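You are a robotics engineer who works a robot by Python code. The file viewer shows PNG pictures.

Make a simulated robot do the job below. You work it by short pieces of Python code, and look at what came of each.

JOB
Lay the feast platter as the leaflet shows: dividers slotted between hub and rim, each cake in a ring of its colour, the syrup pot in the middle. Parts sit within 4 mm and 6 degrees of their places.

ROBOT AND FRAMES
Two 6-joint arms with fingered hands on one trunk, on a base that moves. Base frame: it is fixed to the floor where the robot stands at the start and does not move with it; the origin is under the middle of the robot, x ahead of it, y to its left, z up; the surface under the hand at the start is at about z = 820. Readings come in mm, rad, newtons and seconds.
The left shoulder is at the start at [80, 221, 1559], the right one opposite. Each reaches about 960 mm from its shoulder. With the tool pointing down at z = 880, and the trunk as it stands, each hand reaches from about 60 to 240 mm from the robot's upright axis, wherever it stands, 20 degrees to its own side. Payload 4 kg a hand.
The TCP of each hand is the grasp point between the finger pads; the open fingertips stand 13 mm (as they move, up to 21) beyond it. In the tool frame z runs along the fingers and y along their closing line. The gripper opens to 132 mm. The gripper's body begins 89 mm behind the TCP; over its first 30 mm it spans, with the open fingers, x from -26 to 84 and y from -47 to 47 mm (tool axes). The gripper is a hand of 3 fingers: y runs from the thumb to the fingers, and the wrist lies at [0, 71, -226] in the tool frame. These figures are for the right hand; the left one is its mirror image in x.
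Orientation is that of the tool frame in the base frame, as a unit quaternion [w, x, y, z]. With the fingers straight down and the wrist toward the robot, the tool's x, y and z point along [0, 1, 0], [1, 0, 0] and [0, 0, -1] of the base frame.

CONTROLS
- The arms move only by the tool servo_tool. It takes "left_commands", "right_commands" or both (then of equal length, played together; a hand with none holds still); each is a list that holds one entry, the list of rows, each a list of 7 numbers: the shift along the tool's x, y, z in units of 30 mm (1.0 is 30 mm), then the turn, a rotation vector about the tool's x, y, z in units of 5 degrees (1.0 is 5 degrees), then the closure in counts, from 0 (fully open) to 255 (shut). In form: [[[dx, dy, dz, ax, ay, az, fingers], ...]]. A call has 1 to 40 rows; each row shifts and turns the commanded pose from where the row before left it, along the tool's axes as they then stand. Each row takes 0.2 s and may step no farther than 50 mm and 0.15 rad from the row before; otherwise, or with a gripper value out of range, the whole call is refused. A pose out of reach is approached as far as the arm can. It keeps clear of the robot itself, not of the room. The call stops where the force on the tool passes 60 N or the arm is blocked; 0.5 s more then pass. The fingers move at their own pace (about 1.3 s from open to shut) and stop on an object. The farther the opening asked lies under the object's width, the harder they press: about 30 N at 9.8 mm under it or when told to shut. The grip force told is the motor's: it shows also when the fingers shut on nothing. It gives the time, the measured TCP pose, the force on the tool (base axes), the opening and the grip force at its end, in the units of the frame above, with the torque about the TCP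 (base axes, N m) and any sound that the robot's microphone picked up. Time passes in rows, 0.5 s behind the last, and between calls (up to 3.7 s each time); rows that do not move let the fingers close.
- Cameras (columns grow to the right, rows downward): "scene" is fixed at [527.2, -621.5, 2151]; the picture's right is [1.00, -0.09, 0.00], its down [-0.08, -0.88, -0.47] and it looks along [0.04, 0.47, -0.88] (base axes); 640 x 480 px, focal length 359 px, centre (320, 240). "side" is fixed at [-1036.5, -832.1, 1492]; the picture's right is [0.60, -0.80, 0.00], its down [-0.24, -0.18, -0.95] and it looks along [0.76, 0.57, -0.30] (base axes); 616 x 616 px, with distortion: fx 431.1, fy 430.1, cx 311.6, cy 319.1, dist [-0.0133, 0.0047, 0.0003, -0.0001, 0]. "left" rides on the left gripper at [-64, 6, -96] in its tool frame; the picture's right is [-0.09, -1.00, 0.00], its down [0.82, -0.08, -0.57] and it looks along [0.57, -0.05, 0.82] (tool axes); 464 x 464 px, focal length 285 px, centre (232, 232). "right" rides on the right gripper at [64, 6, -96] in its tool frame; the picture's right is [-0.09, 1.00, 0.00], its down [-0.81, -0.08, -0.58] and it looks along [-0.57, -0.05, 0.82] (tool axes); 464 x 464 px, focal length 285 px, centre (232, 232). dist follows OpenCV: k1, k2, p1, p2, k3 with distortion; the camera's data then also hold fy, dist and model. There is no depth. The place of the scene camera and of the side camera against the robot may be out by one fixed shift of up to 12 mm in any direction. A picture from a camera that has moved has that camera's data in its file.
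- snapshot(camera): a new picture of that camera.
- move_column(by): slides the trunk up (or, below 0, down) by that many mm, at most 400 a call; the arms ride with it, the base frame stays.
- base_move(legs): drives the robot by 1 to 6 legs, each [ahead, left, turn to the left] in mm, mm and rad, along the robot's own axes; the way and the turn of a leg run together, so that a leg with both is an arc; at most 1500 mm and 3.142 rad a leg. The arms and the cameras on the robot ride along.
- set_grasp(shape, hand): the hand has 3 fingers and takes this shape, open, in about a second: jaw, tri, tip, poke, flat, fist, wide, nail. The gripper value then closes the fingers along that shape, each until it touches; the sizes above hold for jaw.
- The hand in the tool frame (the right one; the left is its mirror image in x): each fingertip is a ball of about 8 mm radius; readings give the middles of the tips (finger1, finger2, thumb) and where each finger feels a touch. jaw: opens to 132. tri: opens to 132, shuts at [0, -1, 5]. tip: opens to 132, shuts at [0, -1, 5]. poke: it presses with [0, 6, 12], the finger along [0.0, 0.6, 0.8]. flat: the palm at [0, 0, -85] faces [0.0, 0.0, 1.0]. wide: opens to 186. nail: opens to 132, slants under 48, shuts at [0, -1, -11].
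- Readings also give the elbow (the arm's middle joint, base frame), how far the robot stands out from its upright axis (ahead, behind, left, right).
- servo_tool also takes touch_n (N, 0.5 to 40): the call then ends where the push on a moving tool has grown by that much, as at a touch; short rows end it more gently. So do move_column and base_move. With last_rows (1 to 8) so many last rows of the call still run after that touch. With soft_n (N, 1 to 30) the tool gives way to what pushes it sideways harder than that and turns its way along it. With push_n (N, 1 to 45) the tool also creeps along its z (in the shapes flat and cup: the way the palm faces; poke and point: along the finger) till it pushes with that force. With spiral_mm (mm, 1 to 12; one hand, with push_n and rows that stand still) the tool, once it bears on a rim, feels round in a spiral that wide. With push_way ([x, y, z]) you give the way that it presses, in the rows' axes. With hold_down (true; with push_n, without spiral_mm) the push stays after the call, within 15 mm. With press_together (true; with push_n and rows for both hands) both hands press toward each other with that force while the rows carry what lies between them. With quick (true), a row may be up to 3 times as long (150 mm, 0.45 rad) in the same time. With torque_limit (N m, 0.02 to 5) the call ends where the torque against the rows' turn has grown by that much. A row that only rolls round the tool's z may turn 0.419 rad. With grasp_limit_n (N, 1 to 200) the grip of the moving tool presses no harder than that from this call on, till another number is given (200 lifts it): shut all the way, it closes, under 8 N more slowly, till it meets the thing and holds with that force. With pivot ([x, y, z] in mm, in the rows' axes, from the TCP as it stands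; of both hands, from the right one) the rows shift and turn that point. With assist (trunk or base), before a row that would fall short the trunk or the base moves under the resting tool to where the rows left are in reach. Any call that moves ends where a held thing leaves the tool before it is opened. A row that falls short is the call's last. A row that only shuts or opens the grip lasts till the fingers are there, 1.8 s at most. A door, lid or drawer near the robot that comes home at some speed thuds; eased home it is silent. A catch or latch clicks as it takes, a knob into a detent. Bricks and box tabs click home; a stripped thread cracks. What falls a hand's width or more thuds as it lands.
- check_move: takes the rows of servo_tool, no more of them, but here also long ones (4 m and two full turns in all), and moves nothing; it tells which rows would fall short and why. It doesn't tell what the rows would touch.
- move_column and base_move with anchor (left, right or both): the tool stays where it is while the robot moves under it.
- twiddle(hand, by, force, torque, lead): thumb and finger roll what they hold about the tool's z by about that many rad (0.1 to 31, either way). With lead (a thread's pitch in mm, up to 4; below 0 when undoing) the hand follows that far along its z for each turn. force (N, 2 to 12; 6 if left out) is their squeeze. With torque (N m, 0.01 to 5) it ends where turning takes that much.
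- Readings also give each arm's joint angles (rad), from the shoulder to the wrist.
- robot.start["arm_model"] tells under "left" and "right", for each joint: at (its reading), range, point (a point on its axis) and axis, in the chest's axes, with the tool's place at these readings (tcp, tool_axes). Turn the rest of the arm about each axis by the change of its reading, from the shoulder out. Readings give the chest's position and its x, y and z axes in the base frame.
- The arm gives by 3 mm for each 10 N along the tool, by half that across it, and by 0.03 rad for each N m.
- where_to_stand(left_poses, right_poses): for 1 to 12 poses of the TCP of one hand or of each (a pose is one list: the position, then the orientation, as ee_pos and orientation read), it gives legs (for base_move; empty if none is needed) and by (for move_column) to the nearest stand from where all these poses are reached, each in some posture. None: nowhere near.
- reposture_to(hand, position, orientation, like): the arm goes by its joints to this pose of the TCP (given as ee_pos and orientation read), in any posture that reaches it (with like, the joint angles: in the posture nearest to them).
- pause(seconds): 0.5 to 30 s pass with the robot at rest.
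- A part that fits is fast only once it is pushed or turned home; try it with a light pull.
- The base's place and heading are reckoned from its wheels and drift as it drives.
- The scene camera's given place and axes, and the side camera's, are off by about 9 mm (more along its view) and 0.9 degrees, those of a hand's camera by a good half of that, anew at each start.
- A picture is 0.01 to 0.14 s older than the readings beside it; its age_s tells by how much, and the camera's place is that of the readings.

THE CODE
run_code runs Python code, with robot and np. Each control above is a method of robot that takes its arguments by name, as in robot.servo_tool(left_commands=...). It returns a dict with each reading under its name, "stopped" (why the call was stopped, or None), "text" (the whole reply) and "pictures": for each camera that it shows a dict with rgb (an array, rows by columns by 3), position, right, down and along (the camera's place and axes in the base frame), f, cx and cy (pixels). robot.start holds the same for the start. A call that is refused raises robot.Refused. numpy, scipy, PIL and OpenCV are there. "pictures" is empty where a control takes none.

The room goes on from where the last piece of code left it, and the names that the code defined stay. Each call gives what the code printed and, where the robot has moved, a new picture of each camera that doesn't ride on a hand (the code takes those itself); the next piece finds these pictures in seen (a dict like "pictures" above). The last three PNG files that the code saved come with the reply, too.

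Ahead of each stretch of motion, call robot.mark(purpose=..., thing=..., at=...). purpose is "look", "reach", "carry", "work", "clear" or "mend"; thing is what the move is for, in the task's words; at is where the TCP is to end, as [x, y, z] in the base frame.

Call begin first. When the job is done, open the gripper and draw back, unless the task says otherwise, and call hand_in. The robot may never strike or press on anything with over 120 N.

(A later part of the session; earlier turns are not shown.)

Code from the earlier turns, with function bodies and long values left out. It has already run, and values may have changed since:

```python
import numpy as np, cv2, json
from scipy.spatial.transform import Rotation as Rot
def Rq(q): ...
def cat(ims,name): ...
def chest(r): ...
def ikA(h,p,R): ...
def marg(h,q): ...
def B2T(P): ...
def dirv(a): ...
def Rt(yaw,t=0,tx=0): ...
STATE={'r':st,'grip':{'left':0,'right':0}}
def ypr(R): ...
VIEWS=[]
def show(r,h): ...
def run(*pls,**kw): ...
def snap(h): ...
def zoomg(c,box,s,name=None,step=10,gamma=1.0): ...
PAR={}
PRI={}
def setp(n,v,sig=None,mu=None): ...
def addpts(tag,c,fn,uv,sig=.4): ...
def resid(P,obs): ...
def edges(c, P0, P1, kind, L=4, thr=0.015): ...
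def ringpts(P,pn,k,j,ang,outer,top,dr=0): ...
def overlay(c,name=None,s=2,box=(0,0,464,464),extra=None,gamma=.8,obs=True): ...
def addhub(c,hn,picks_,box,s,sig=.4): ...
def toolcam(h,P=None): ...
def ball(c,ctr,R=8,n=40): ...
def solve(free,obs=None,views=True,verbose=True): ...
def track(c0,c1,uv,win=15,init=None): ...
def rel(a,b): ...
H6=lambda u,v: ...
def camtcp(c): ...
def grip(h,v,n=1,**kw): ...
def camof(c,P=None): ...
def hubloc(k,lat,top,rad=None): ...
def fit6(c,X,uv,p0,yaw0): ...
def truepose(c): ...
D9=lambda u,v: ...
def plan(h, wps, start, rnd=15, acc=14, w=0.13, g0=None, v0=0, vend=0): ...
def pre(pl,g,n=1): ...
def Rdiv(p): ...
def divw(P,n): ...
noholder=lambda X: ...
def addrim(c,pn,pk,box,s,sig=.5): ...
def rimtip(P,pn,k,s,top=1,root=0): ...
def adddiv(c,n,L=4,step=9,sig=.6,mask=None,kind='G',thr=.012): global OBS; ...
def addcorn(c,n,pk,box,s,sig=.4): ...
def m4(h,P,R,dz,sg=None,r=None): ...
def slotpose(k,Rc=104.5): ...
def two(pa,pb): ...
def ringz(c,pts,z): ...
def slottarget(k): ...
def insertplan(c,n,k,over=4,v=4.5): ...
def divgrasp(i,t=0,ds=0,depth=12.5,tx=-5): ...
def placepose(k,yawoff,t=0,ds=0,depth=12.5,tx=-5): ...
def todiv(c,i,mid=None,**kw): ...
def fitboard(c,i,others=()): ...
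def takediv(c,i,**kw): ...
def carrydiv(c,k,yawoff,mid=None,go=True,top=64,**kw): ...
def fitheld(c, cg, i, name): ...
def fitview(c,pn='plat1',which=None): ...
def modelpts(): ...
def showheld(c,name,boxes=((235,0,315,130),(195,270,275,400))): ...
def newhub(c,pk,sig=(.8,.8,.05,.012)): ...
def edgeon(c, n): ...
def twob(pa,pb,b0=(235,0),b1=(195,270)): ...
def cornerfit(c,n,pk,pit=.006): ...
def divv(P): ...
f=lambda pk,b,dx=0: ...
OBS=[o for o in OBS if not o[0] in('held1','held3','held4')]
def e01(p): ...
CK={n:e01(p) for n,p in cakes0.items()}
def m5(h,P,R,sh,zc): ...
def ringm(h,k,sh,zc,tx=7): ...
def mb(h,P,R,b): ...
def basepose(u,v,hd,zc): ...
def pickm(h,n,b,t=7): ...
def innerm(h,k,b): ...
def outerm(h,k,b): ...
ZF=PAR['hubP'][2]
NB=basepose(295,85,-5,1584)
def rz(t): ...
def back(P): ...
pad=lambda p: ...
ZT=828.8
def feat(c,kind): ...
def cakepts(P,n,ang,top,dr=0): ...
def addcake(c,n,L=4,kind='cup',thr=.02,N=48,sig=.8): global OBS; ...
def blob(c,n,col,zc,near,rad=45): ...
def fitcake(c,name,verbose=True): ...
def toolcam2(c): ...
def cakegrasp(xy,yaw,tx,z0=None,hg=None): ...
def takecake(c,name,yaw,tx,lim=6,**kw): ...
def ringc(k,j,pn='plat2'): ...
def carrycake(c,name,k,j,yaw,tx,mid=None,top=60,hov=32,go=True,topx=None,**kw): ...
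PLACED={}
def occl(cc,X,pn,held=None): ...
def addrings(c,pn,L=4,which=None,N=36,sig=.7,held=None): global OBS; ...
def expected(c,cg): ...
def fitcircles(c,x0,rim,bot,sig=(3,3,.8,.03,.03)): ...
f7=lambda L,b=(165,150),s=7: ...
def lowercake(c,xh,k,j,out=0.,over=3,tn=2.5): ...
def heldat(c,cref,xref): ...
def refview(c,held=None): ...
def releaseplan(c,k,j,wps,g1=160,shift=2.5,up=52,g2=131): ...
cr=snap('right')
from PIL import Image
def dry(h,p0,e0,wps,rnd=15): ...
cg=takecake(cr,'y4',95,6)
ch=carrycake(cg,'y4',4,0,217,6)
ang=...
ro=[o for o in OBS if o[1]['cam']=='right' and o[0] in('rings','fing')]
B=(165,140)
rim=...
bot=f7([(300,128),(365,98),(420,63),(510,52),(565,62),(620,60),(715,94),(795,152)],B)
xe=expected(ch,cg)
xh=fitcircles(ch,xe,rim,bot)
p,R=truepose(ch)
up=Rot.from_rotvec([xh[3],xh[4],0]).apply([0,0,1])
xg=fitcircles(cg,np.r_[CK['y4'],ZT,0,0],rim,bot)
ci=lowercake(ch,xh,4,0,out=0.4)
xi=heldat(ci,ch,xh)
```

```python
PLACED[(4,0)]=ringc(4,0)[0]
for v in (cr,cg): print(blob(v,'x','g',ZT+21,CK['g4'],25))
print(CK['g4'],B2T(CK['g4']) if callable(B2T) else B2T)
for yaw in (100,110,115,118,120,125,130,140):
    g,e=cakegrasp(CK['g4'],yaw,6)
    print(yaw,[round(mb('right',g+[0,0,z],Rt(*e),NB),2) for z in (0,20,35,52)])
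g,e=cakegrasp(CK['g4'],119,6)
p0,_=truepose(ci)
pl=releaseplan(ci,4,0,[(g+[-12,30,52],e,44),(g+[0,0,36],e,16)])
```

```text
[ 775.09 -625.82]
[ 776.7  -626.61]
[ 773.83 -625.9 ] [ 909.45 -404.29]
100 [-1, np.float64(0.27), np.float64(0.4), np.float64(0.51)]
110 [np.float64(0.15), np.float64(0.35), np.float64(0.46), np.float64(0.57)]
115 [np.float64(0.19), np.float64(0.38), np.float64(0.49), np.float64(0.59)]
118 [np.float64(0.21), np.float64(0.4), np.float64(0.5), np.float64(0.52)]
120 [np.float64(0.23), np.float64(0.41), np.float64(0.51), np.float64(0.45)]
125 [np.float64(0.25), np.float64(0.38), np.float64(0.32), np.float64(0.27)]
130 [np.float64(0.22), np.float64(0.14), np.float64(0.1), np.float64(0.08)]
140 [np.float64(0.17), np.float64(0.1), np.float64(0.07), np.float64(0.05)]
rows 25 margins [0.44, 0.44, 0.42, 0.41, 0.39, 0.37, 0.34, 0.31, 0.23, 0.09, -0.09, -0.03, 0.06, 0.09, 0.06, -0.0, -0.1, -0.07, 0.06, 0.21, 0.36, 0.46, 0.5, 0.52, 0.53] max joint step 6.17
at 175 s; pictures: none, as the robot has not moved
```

```python
import time
def mq(h,p,e):
    cp_,cR=chest(STATE['r']);qs,D=ikA(h,cR.T@(p-cp_),cR.T@Rt(*e))
    return (min(marg(h,qs[0]),qs[0][2]-.3),qs[0]) if qs else (-1,None)
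def pathm(h,K,n=7):
    m=9;qp=None
    for a,b in zip(K[:-1],K[1:]):
        for t in np.linspace(0,1,n+1):
            k=a+(b-a)*t;v,q=mq(h,k[:3],k[3:6])
            if q is not None and qp is not None and np.abs(q-qp).max()>1.3: v=min(v,-.5)
            qp=q;m=min(m,v)
    return m
def bestmid(h,A,B,nm=1,want=.15,N=250,dz=(0,25),seed=0,txr=12):
    rng=np.random.default_rng(seed);A=np.array(A,float);B=np.array(B,float);d=(B-A)[:2];L=np.linalg.norm(d);nrm=np.array([-d[1],d[0]])/L
    def mk(x):
        K=[A]
        for i in range(nm):
            t=(i+1)/(nm+1);k=A+(B-A)*t;u=x[i]
            k[:2]+=nrm*u[0];k[2]+=np.clip(u[1],*dz);k[3]+=u[2];k[5]+=np.clip(u[3],-txr,txr);k[4]+=np.clip(u[4],-txr,txr);K.append(k)
        return K+[B]
    sc=np.array([60,25,25,8,8.])
    def cost(x): return -min(pathm(h,mk(x),n=12//(nm+1)+2),want)+.03*((x/sc)**2).sum()
    x=np.zeros((nm,5));c=cost(x)
    if c>-want+1e-6:
        for it in range(N):
            y=x+rng.normal(size=x.shape)*sc*(.6 if it<N/2 else .2)*(rng.random(x.shape)<.6);cy=cost(y)
            if cy<c: x,c=y,cy
    K=mk(x);print('min margin',round(pathm(h,K),2),'offsets',x.round(1).tolist());return K[1:-1]
t0=time.time()
p0,R0=truepose(ci);A=np.r_[p0+5*dirv(224.5)+[0,0,52],217,0,6];Bp=np.r_[g+[-12,30,52],119,0,6]
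K=bestmid('right',A,Bp);print(K,time.time()-t0)
pl=releaseplan(ci,4,0,[(k[:3],tuple(k[3:]),44) for k in K]+[(Bp[:3],e,44),(g+[0,0,36],e,16)])
```

```text
min margin 0.15 offsets [[10.6, -1.8, -11.3, 0.3, 0.1]]
[array([ 669.01, -304.61,  903.07,  156.66,    0.1 ,    6.35])] 3.810314178466797
rows 26 margins [0.44, 0.44, 0.42, 0.41, 0.39, 0.37, 0.35, 0.35, 0.35, 0.31, 0.25, 0.19, 0.16, 0.15, 0.19, 0.19, 0.15, 0.16, 0.19, 0.24, 0.32, 0.41, 0.47, 0.5, 0.52, 0.53] max joint step 0.17
at 175 s; pictures: none, as the robot has not moved
```

```python
robot.mark(purpose='reach',thing='green cake',at=g.tolist())
run(pl);cr=snap('right');fitcake(cr,'g4');overlay(cr,'a.png')
```

```text
t 181.7 stopped: None | pos [ 771.8 -627.   887.3] ypr [118.87   0.21   5.87] F [0.3, 0.6, 0.8] open 63.3 grip 0.0 chest z 1582.8 {}
ck_g4 [773.5127, -625.4344, 828.7584, -0.0, 0.0] +- [0.0921, 0.0851, 0.0951, 0.0001, 0.0001]
[('ck_g4', 50, 50, 0.35)]
g4 blob [ 774.   -625.35] fit [ 773.51 -625.43] was [ 773.83 -625.9 ]
at 182 s; pictures: scene, side, a.png
```

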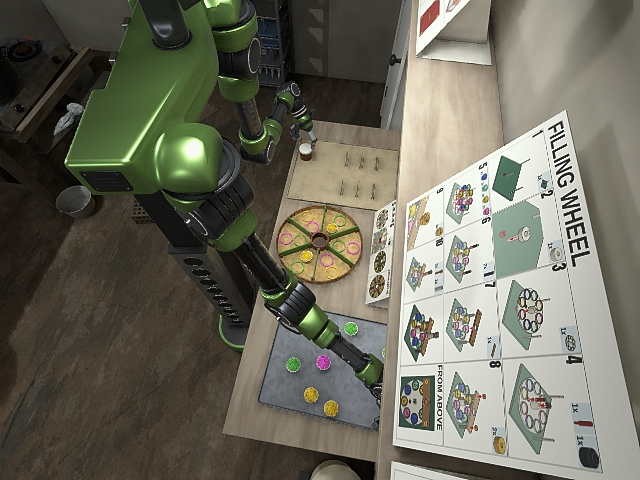

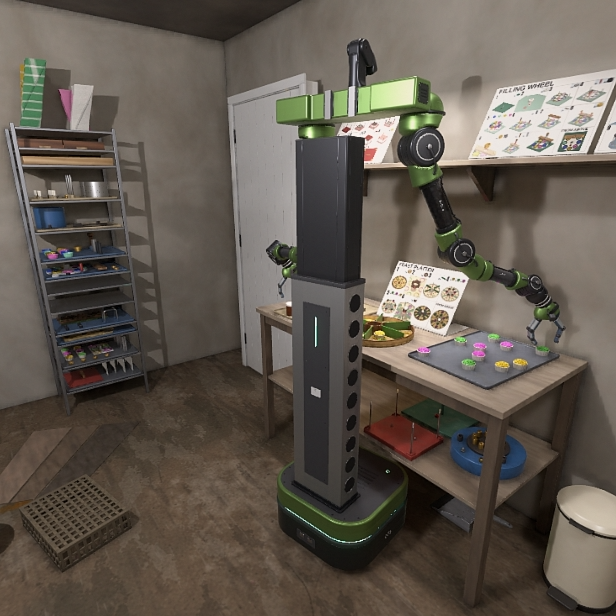

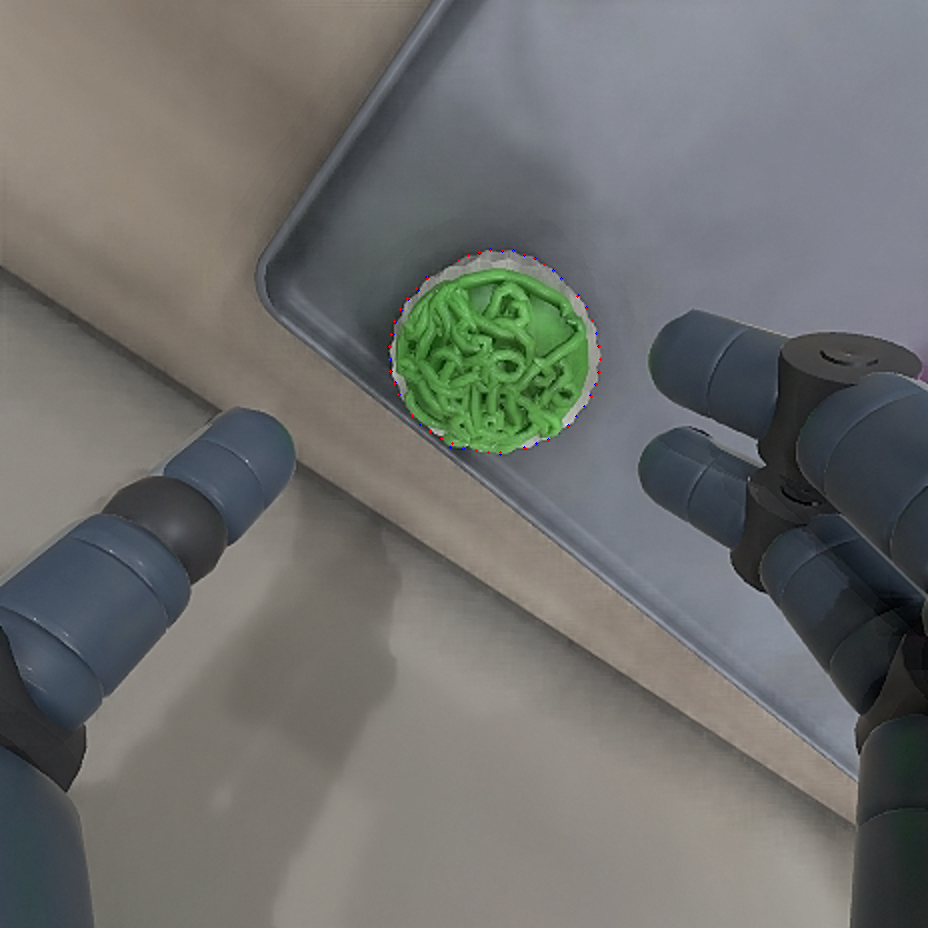

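```python
cg=takecake(cr,'g4',119,6)
if cg is not None:
    zoomg(cg,(165,140,315,290),7,'a.png',gamma=.7)
    p0,R0=truepose(cg);rc,a=ringc(3,0);pp,e=cakegrasp(rc[:2],165,6,z0=ZF);d=(pp-p0)*[1,1,0];d/=np.linalg.norm(d)
    K=bestmid('right',np.r_[p0+15*d+[0,0,52],119,0,6],np.r_[pp+[0,0,58],e]);mid=[(k[:3],tuple(k[3:]),None,42) for k in K]
    pl=carrycake(cg,'g4',3,0,165,6,mid=mid,go=False)
```

```text
rows 8 margins [0.54, 0.53, 0.5, 0.47, 0.43, 0.4, 0.35, 0.31] max joint step 0.05
t 183.9 stopped: None | pos [ 774.9 -626.9  850.4] ypr [118.66  -0.08   6.18] F [0.4, -0.1, -0.2] open 63.3 grip 0.1 chest z 1582.7 {}
t 186.4 stopped: None | pos [ 773.4 -624.8  851. ] ypr [118.66  -0.08   6.18] F [-0.7, 1.2, -0.7] open 41.3 grip 6.0 chest z 1582.7 {'right_touch': [[9.9, 23.4, 5.0], [-7.5, 24.5, 4.5], [-1.1, -23.4, 6.3]]}
[[11.8, 28.4, 5.7], [-12.3, 28.7, 5.0], [-0.2, -30.0, 4.0]]
tcp [ 773.59 -625.44  851.49] aim [ 773.82 -625.98  850.39]
touch r,h 24.7 15.2
touch r,h 25.0 15.6
touch r,h 24.0 18.9
min margin 0.41 offsets [[0.0, 0.0, 0.0, 0.0, 0.0]]
rows 23 margins [0.41, 0.51, 0.52, 0.46, 0.43, 0.42, 0.43, 0.47, 0.53, 0.63, 0.74, 0.73, 0.7, 0.69, 0.7, 0.73, 0.69, 0.62, 0.56, 0.5, 0.46, 0.46, 0.46] max joint step 0.2
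at 186 s; pictures: scene, side, a.png
```

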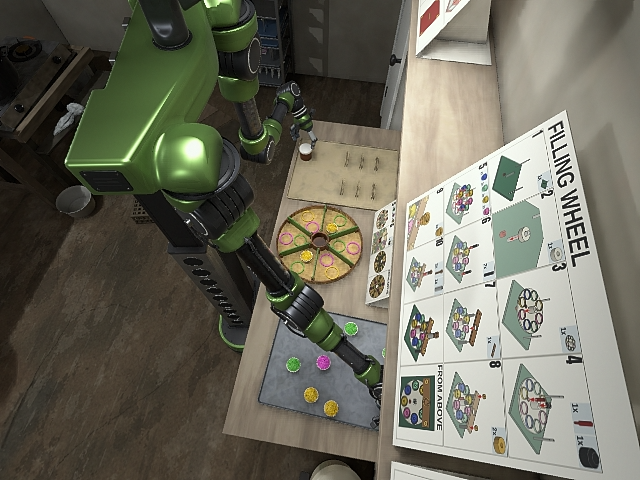

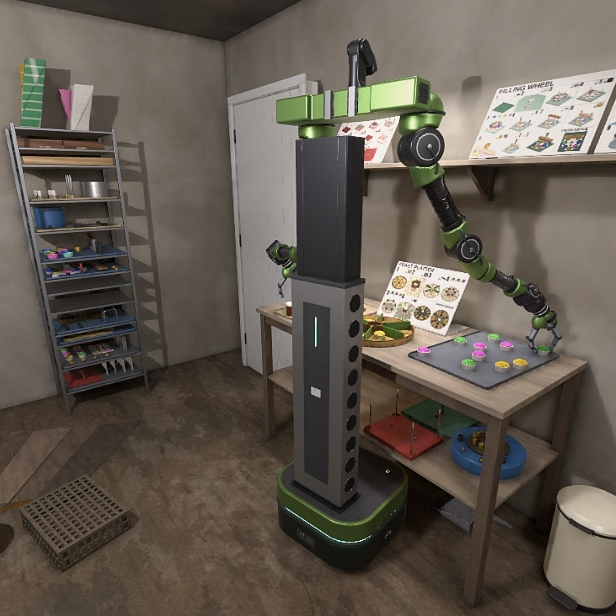

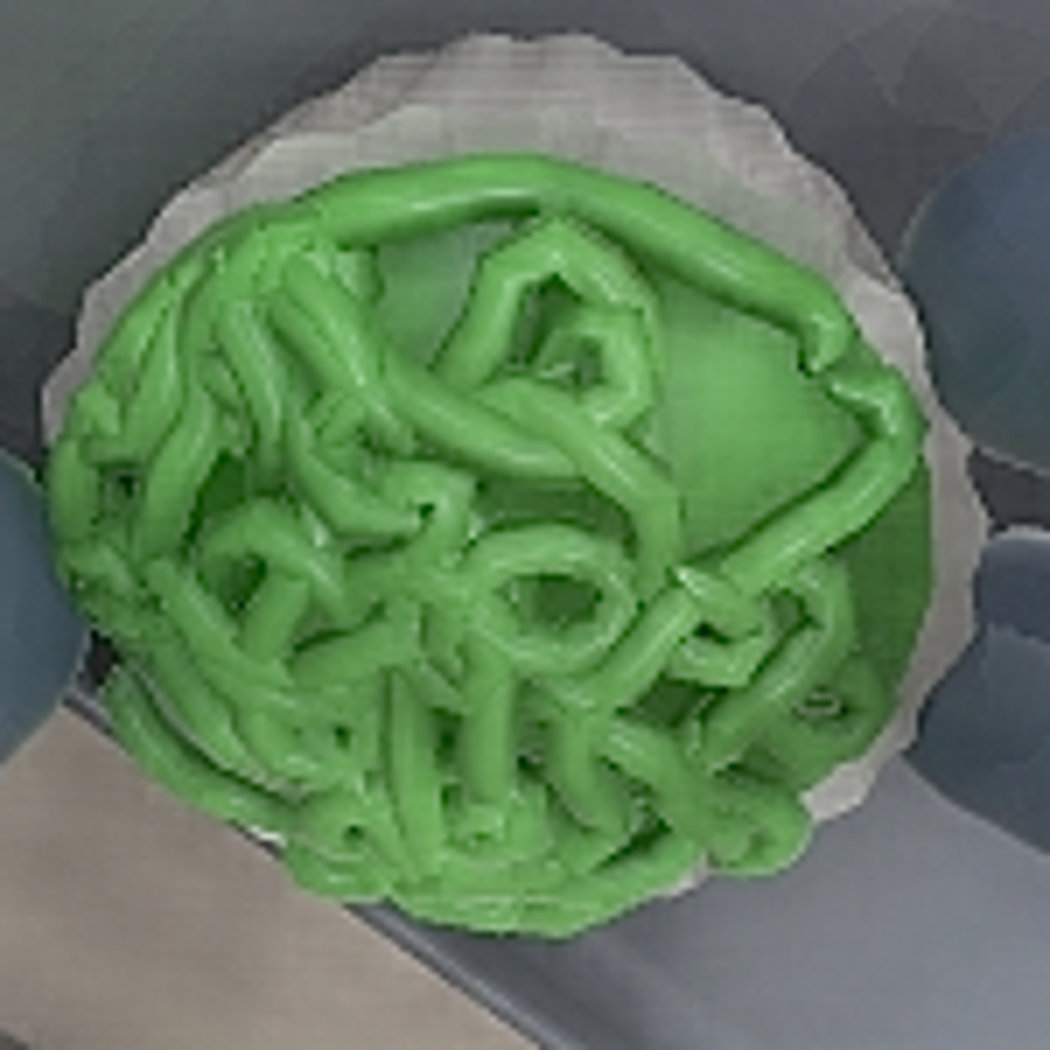

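```python
ch=carrycake(cg,'g4',3,0,165,6)
def hoverview(ch,cg):
    xe=expected(ch,cg);refview(ch,held=xe);xe=expected(ch,cg);print(xe)
    setp('held',xe,[3,3,.8,.03,.03])
    overlay(ch,'a.png',extra=np.r_[cakepts(PAR,'held',ang,ang*0),cakepts(PAR,'held',ang,ang*0+1)])
    zoomg(ch,(165,140,315,290),7,'b.png',gamma=.6);return xe
if 'rgb' in ch: xe=hoverview(ch,cg)
```

```text
rows 23 margins [0.41, 0.51, 0.52, 0.46, 0.43, 0.42, 0.44, 0.47, 0.54, 0.63, 0.75, 0.73, 0.7, 0.69, 0.7, 0.73, 0.69, 0.62, 0.56, 0.5, 0.46, 0.46, 0.46] max joint step 0.2
t 192.2 stopped: None | pos [534.7  62.3 882.5] ypr [165.11   0.1    6.14] F [0.0, -0.4, 0.2] open 41.0 grip 5.6 chest z 1583.8 {'right_touch': [[10.2, 21.5, 4.4], [-9.1, 24.0, 5.2], [-0.6, -23.3, 5.9]]}
[('rings', 52, 149, 0.6)]
view corr [ 0.45 -0.42  1.84]
[535.08  61.5  859.92  -0.     0.  ]
at 192 s; pictures: scene, side, a.png, b.png
```

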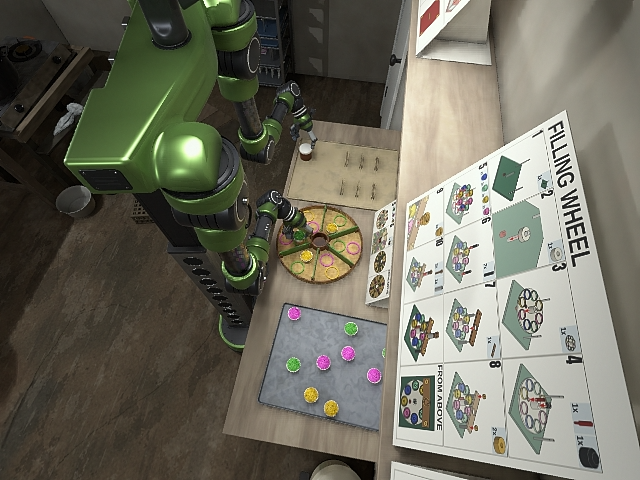

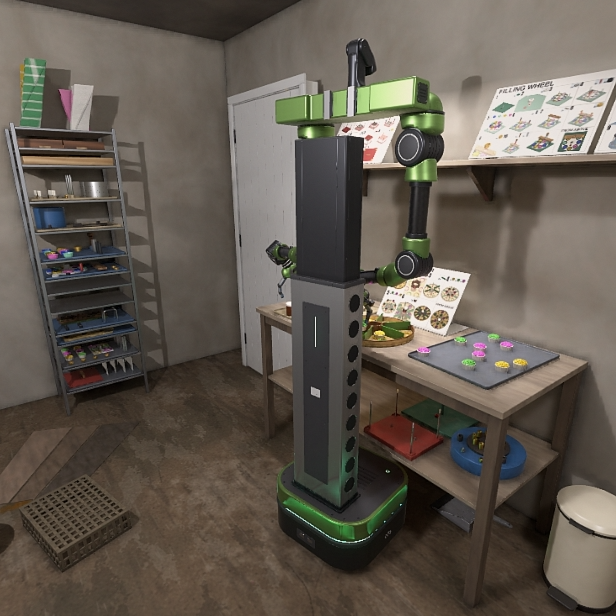

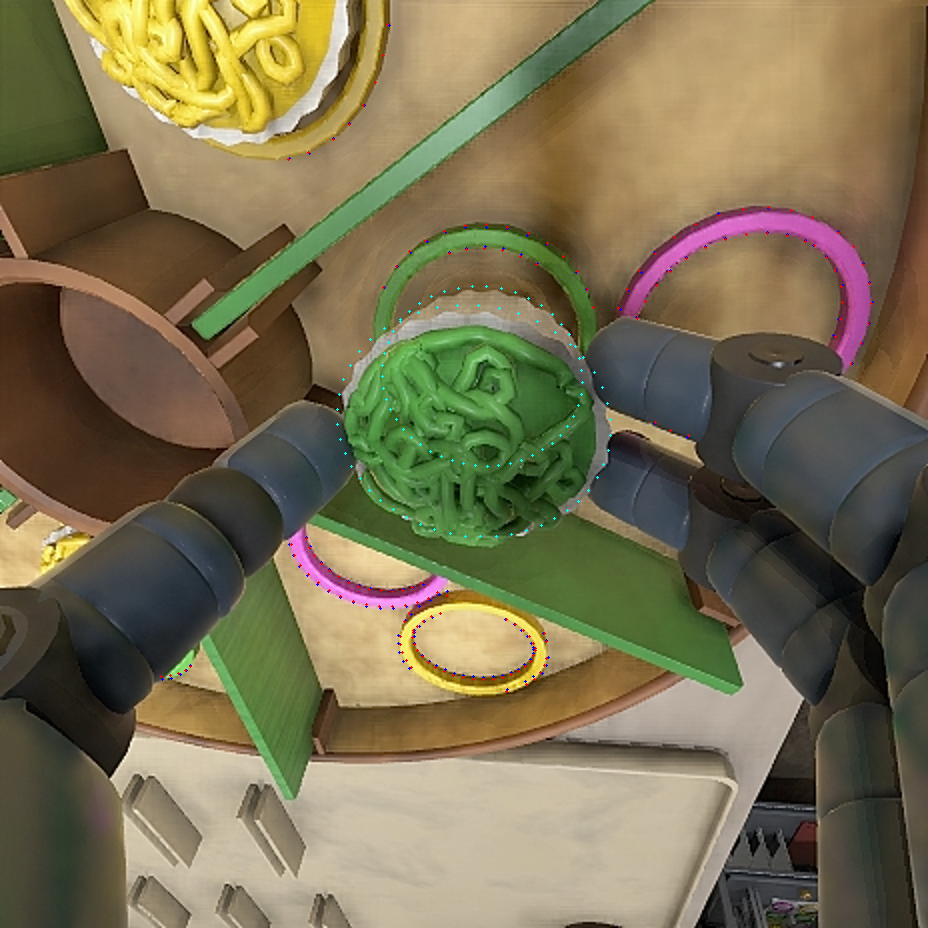

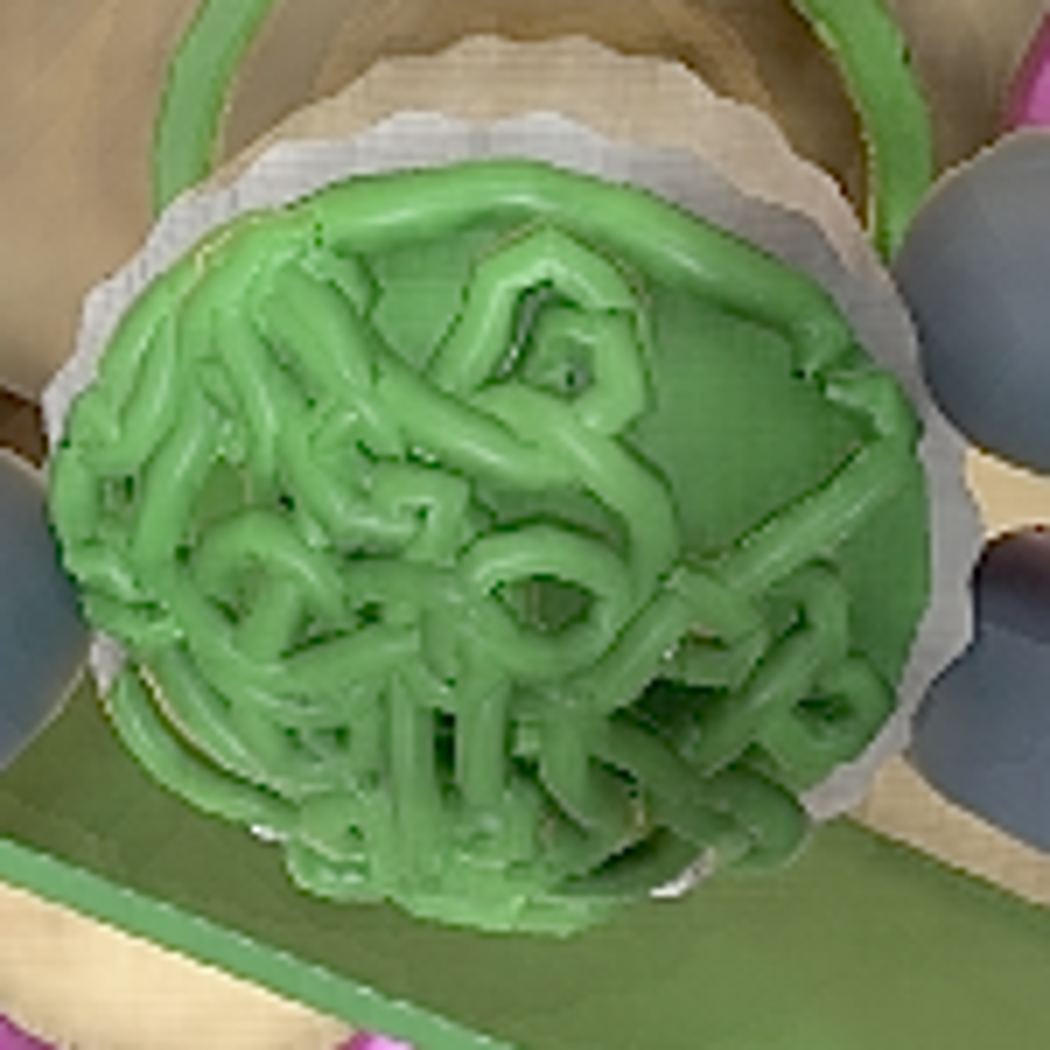

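```python
def recal():
    ro=[o for o in OBS if o[1]['cam']=='right' and o[0] in('rings','fing')]
    solve(['right'],ro)
recal();refview(ch,held=xe)
def heldfit(ch,cg,rim,bot,k,j,hg=17):
    xe=expected(ch,cg);xh=fitcircles(ch,xe,f7(rim,B),f7(bot,B))
    p,R=truepose(ch);up=Rot.from_rotvec([xh[3],xh[4],0]).apply([0,0,1]);print('exp',xe[:3],'fit',xh[:3],'off ring',xh[:3]-ringc(k,j)[0],'in tool',R.T@(xh[:3]+hg*up-p),'tilt',np.degrees(xh[3:]));return xh
xh=heldfit(ch,cg,[(270,145),(350,135),(405,114),(480,120),(555,114),(620,140),(690,147),(740,190),(820,220),(905,315),(965,445),(980,530),(970,630),(860,800),(680,895),(260,835),(95,675),(42,410),(85,300),(165,212)],[(320,98),(385,58),(440,53),(485,36),(530,43),(580,36),(670,58),(760,108),(835,180)],3,0)
```

```text
right [-0.0083, -0.0038, -0.0032, -0.1009, -0.2414, 14.5595] +- [0.001, 0.0011, 0.0009, 0.4763, 0.4634, 0.4688]
[('fing', 41, 8, 0.66), ('rings', 48, 204, 0.48), ('rings', 49, 95, 0.75), ('rings', 52, 149, 0.6)]
[('rings', 52, 161, 0.59)]
view corr [ 0.47 -0.59  1.38]
circle res mm [ 0.2 -0.5  0.1 -0.4  0.2 -0.4  0.4 -0.4  0.4  0.1 -0.3 -0.2 -0.2 -0.1  0.2  0.2 -0.1 -0.1 -0.  -0.  -0.   0.2 -0.4  0.1 -0.4  0.2  0.3  0.2  0.2]
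exp [534.89  61.14 860.19] fit [534.67  62.25 860.13] off ring [-2.49 -0.67 29.39] in tool [-1.3   1.27  5.65] tilt [-0.72  1.84]
at 192 s; pictures: none, as the robot has not moved
```

```python
def setdown(ch,xh,k,j,out):
    ci=lowercake(ch,xh,k,j,out=out)
    xi=heldat(ci,ch,xh);refview(ci,held=xi);xi=heldat(ci,ch,xh);print('cake',xi,'err',xi[:3]-ringc(k,j)[0])
    setp('held',xi,[3,3,.8,.03,.03])
    overlay(ci,'a.png',extra=np.r_[cakepts(PAR,'held',ang,ang*0),cakepts(PAR,'held',ang,ang*0+1)]);return ci
ci=setdown(ch,xh,3,0,.4)
```

```text
shift [  2.1    0.77 -29.39]
rows 10 margins [0.46, 0.46, 0.46, 0.46, 0.46, 0.46, 0.46, 0.46, 0.46, 0.46] max joint step 0.02
t 194.9 stopped: stopped in row 10 (right hand): the force on the tool changed by as much as was asked; the commanded pose now lies on the row's line, as far along as the tool got | pos [538.6  63.4 851.9] ypr [165.11   0.08   6.3 ] F [-0.3, -0.2, 1.7] open 41.0 grip 6.4 chest z 1583.8 {'right_touch': [[10.0, 23.5, 5.3], [-8.7, 23.9, 4.7], [-1.0, -24.0, 6.2]]}
left to go [ 0.04  0.48 -0.53] [[11.8, 28.4, 5.7], [-12.3, 28.7, 5.0], [0.4, -29.3, 4.7]]
[('rings', 53, 73, 0.49)]
view corr [-0.36  0.26 -0.92]
cake [537.01  63.09 831.14  -0.01   0.03] err [-0.15  0.18  0.4 ]
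at 195 s; pictures: scene, side, a.png
```

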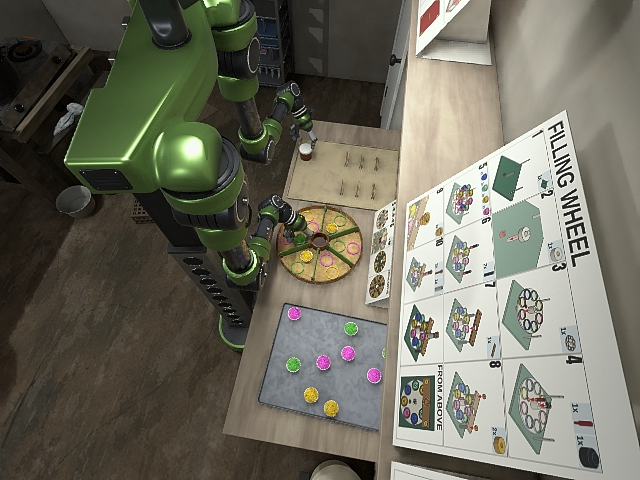

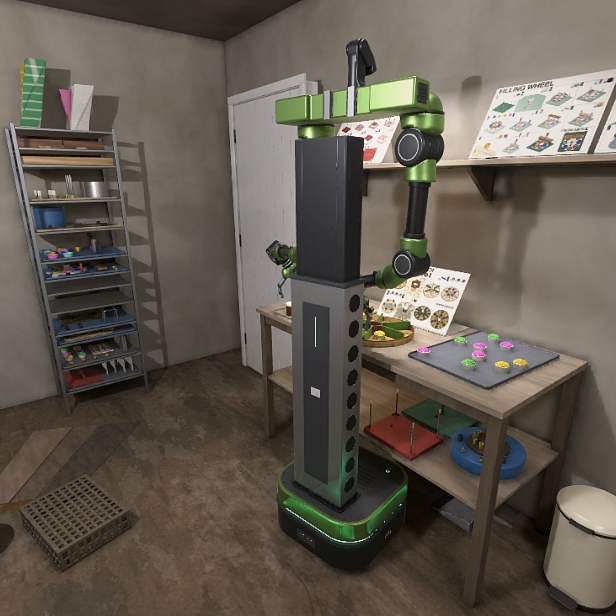

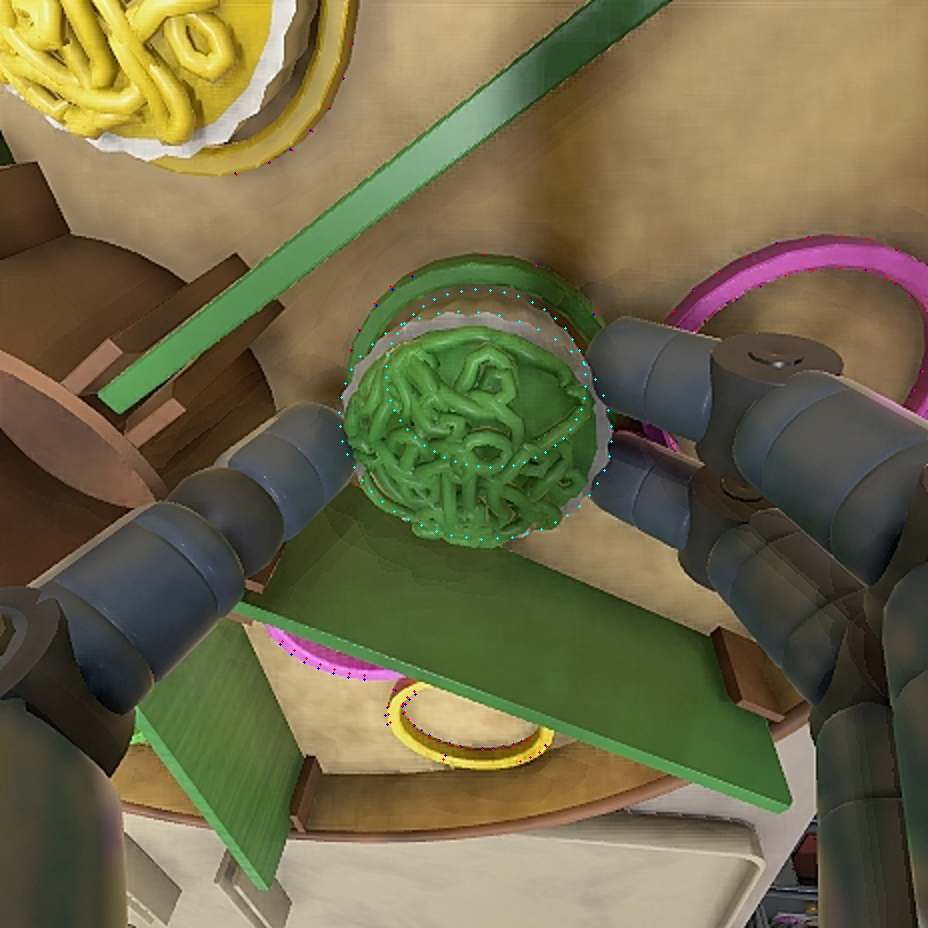

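```python
PLACED[(3,0)]=ringc(3,0)[0]
def cakecircles(x):
    setp('tmp',x,[3,3,.8,.03,.03]);return np.r_[cakepts(PAR,'tmp',ang,ang*0),cakepts(PAR,'tmp',ang,ang*0+1)]
cat([overlay(v,None,4,(0,0,210,110),extra=cakecircles(np.r_[PLACED[(4,0)],0,0])) for v in (ch,ci)],'a.png') if False else None
ims=[overlay(v,None,4,(0,0,210,110),extra=cakecircles(np.r_[PLACED[(4,0)],0,0])) for v in (ch,ci)]
Image.fromarray(np.vstack([np.array(i) for i in ims])).save('a.png')
def tonext(ci,k,j,name,yaw,tx,shift=2.5,nm=1,hov=38,go=False,**kw):
    h=ci['cam'];p0,R0=truepose(ci);e0=ypr(R0);e0[0]+=360*np.round((STATE['yaw_'+h]-e0[0])/360)
    g,e=cakegrasp(CK[name],yaw,tx);d=(p0-g)*[1,1,0];d/=np.linalg.norm(d)
    A=np.r_[p0+2*shift*dirv(ringc(k,j)[1])+[0,0,53],e0];Bp=np.r_[g+20*d+[0,0,53],e]
    K=bestmid(h,A,Bp,nm=nm,**kw)
    pl=releaseplan(ci,k,j,[(q[:3],tuple(q[3:]),44) for q in K]+[(Bp[:3],e,44),(g+[0,0,hov],e,16)],shift=shift);pl['at']=g;pl['name']=name;return pl
def gonext(pl):
    name=pl['name'];robot.mark(purpose='reach',thing={'y':'yellow','g':'green','m':'pink'}[name[0]]+' cake',at=pl['at'].tolist())
    run(pl);c=snap(pl['h']);fitcake(c,name);overlay(c,'a.png');return c
pl=tonext(ci,3,0,'m4',112,6)
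pp,e=cakegrasp(ringc(2,0)[0][:2],112,6,z0=ZF)
for yaw in (104,108,112,115):
  for tx in (6,3,0): print(yaw,tx,[round(mq('right',pp+[0,0,z],(yaw,0,tx))[0],2) for z in (0,20,32,45,58)])
```

```text
min margin 0.44 offsets [[0.0, 0.0, 0.0, 0.0, 0.0]]
rows 23 margins [0.45, 0.45, 0.45, 0.45, 0.45, 0.44, 0.45, 0.5, 0.55, 0.6, 0.66, 0.74, 0.73, 0.74, 0.76, 0.8, 0.86, 0.91, 0.88, 0.87, 0.88, 0.88, 0.89] max joint step 0.19
104 6 [np.float64(0.26), np.float64(0.18), np.float64(0.13), np.float64(0.08), np.float64(0.04)]
104 3 [np.float64(0.27), np.float64(0.19), np.float64(0.15), np.float64(0.1), np.float64(0.06)]
104 0 [np.float64(0.28), np.float64(0.21), np.float64(0.17), np.float64(0.12), np.float64(0.08)]
108 6 [np.float64(0.28), np.float64(0.19), np.float64(0.15), np.float64(0.11), np.float64(0.07)]
108 3 [np.float64(0.29), np.float64(0.21), np.float64(0.17), np.float64(0.13), np.float64(0.09)]
108 0 [np.float64(0.3), np.float64(0.23), np.float64(0.19), np.float64(0.15), np.float64(0.11)]
112 6 [np.float64(0.29), np.float64(0.21), np.float64(0.17), np.float64(0.13), np.float64(0.09)]
112 3 [np.float64(0.31), np.float64(0.23), np.float64(0.19), np.float64(0.15), np.float64(0.11)]
112 0 [np.float64(0.32), np.float64(0.25), np.float64(0.21), np.float64(0.17), np.float64(0.14)]
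115 6 [np.float64(0.31), np.float64(0.23), np.float64(0.19), np.float64(0.15), np.float64(0.11)]
115 3 [np.float64(0.32), np.float64(0.25), np.float64(0.21), np.float64(0.17), np.float64(0.13)]
115 0 [np.float64(0.34), np.float64(0.27), np.float64(0.23), np.float64(0.19), np.float64(0.16)]
at 195 s; pictures: a.png
```

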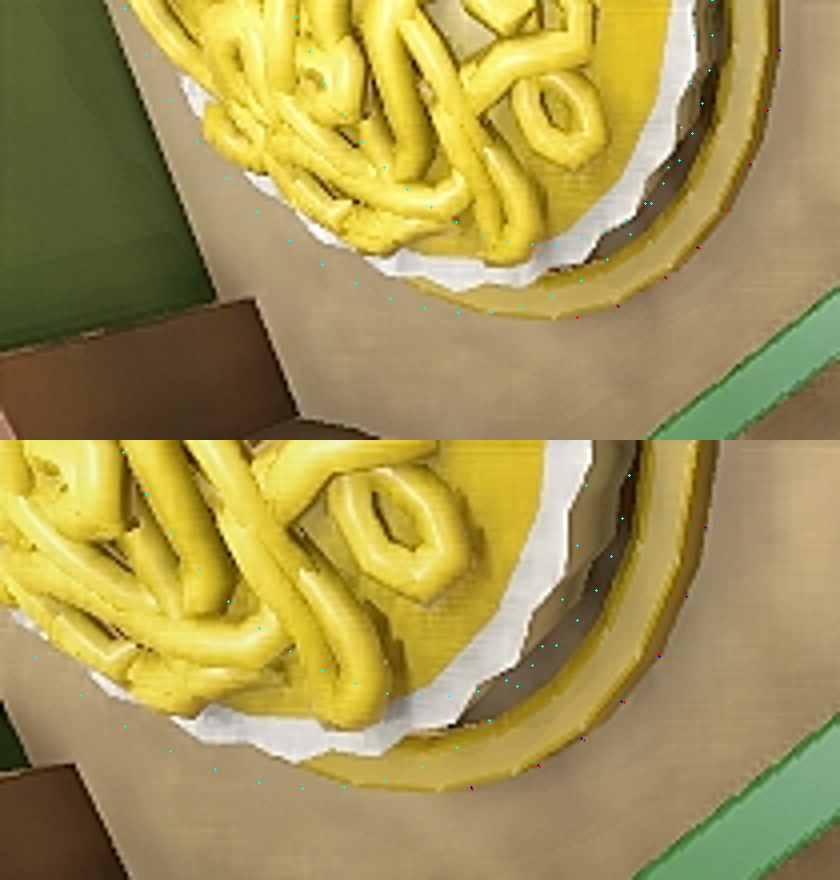

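```python
f4=lambda L,dy=0:[(u/4,(v-dy)/4) for u,v in L]
x0=np.r_[PLACED[(4,0)],0,0]
x=fitcircles(ci,x0,f4([(15,615),(95,682),(178,724),(215,743),(295,761),(380,755),(410,736),(460,722),(520,665),(565,570),(570,505),(593,447)],440),f4([(530,655),(580,600),(615,555),(630,470)],440));print(x[:3]-x0[:3],np.degrees(x[3:]))
x=fitcircles(ch,x0,f4([(185,90),(250,188),(322,240),(385,272),(450,286),(520,286),(583,262),(635,210),(675,130),(696,60)]),f4([(660,185),(700,130),(716,70)]));print(x[:3]-x0[:3],np.degrees(x[3:]))
print(dirv(224.5))
ims=[overlay(v,None,5,(130,110,330,290),gamma=.6) for v in (VIEWS[49],ci)]
Image.fromarray(np.hstack([np.array(i) for i in ims])).save('a.png')
```

```text
circle res mm [ 0.1  0.1 -0.3 -0.1 -0.   0.  -0.5  0.2  0.3  0.  -0.7  0.1  0.3 -0.1  0.4 -0.3]
[-1.17 -1.06 -0.09] [ 1.14 -0.2 ]
circle res mm [-0.1  0.7 -0.  -0.2 -0.4 -0.   0.2  0.  -0.2 -0.   0.1  0.3 -0.1]
[-1.68 -0.68 -0.01] [2.23 0.27]
[-0.71 -0.7   0.  ]
at 195 s; pictures: a.png
```

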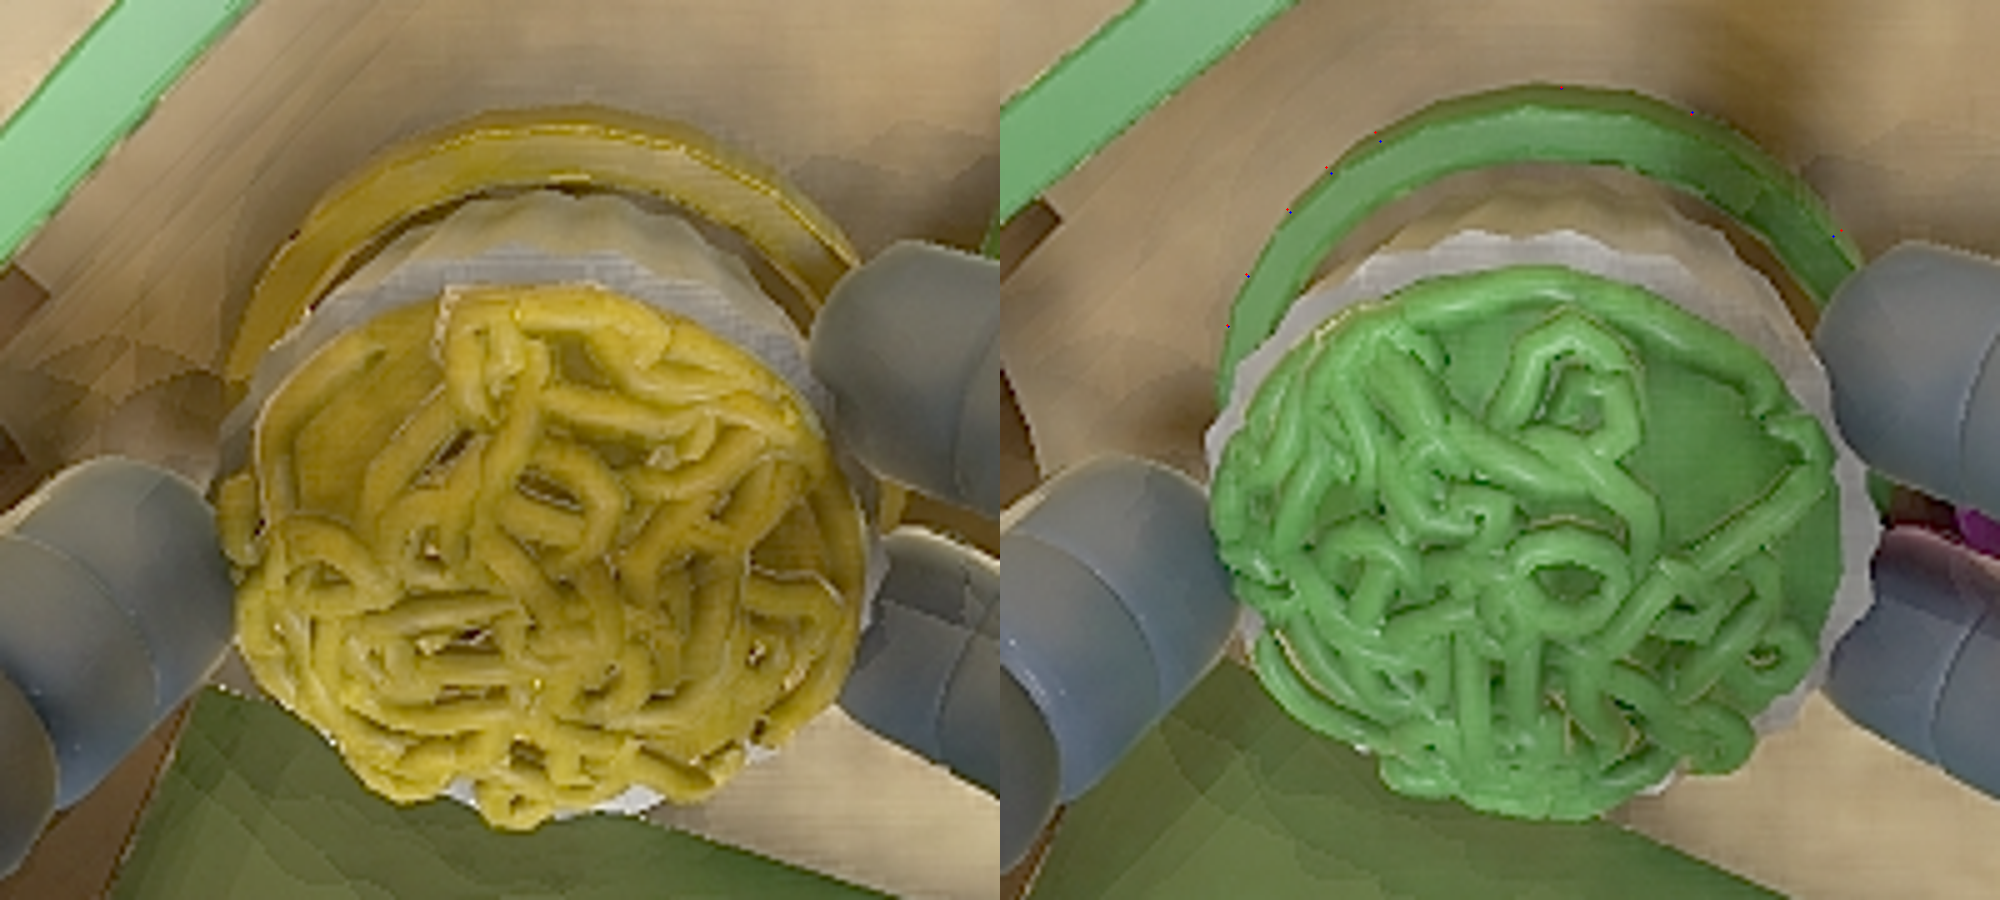

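```python
pl=tonext(ci,3,0,'m4',112,6,shift=2.0)
cr=gonext(pl)
```

```text
min margin 0.45 offsets [[0.0, 0.0, 0.0, 0.0, 0.0]]
rows 23 margins [0.45, 0.45, 0.45, 0.45, 0.45, 0.45, 0.45, 0.5, 0.55, 0.6, 0.66, 0.74, 0.73, 0.74, 0.76, 0.81, 0.86, 0.91, 0.88, 0.87, 0.88, 0.88, 0.89] max joint step 0.19
t 201.4 stopped: None | pos [ 744.8 -492.7  884.4] ypr [112.06  -0.01   5.96] F [0.0, 0.9, 0.1] open 63.3 grip 0.2 chest z 1584.5 {}
ck_m4 [744.2198, -497.3542, 828.7529, 0.0, 0.0] +- [0.0885, 0.0799, 0.0946, 0.0001, 0.0001]
[('ck_m4', 54, 50, 0.35)]
m4 blob [ 744.6  -496.84] fit [ 744.22 -497.35] was [ 743.9  -492.83]
at 201 s; pictures: scene, side, a.png
```

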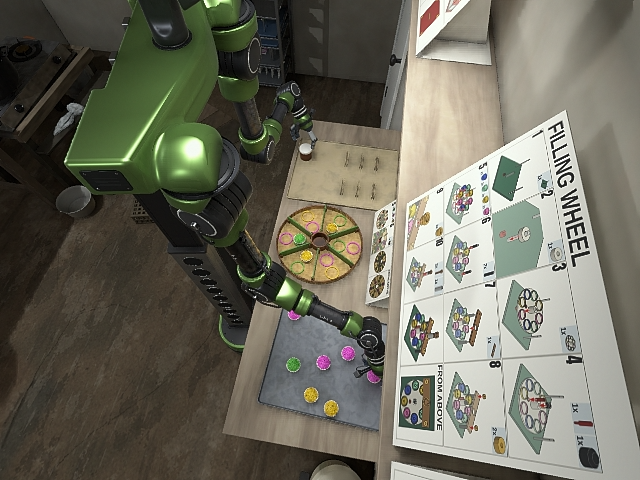

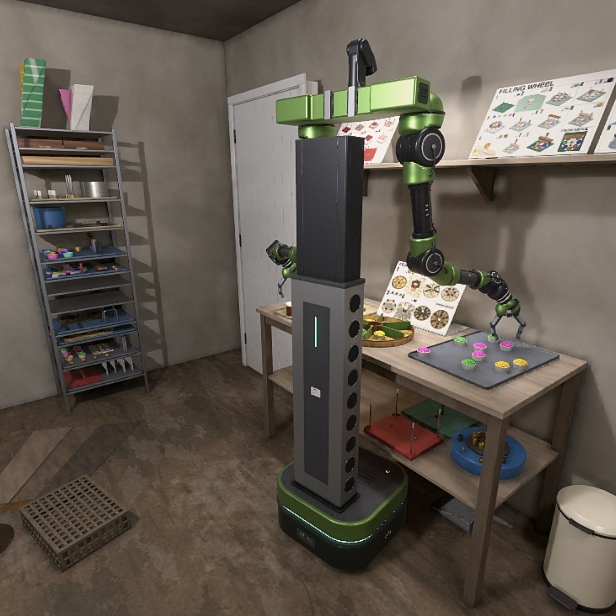

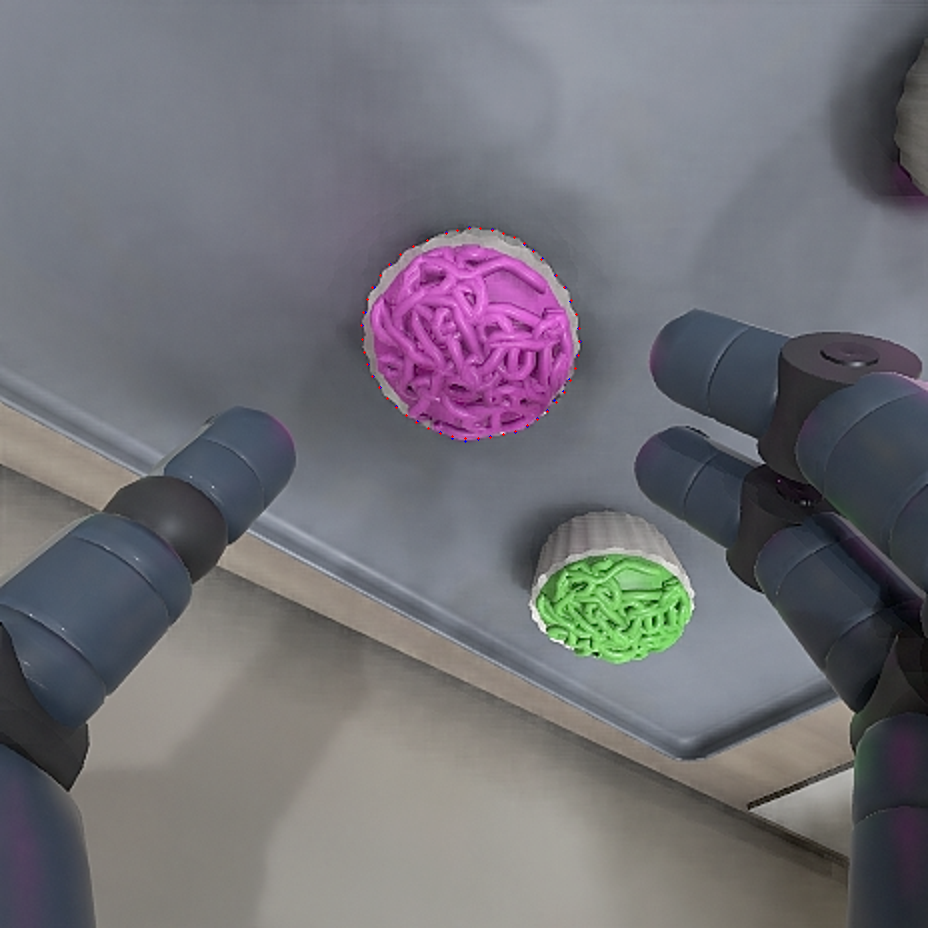

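```python
fitcake(cr,'g3')
print(truepose(cr)[0],pl['poses'][-1][0],truepose(ci)[0],ci['r']['right_ee_pos'])
def zcheck(c,n):
    o=[o for o in OBS if o[0]==n and o[1]['id']==c['id']];old=PAR[n].copy(),PRI[n]
    setp(n,PAR[n],[3,3,5,1e-4,1e-4]);solve([n],o,views=False,verbose=False);z=PAR[n][2]-ZT;PAR[n],PRI[n]=old;return z
print(zcheck(cr,'ck_m4'),zcheck(cr,'ck_g3'),zcheck(VIEWS[50],'ck_g4'),zcheck(VIEWS[46],'ck_y4'))
for i in (46,50,54): print(truepose(VIEWS[i])[0],VIEWS[i]['r']['right_ee_pos'])
```

```text
ck_g3 [811.1282, -431.2521, 828.816, 0.0, -0.0] +- [0.169, 0.1379, 0.0977, 0.0001, 0.0001]
[('ck_g3', 54, 44, 0.35)]
g3 blob [ 811.42 -430.45] fit [ 811.13 -431.25] was [ 810.07 -426.53]
[ 745.41 -493.73  885.45] [ 744.13 -493.41  888.39] [537.79  61.9  853.89] [538.6, 63.4, 851.9]
-0.49671767014217494 0.4454793698366757 -0.7677392812277049 -0.23541878860862653
[ 685.26 -598.53  901.75] [684.9, -598.7, 900.7]
[ 772.06 -628.19  887.38] [771.8, -627.0, 887.3]
[ 745.41 -493.73  885.45] [744.8, -492.7, 884.4]
at 201 s; pictures: none, as the robot has not moved
```

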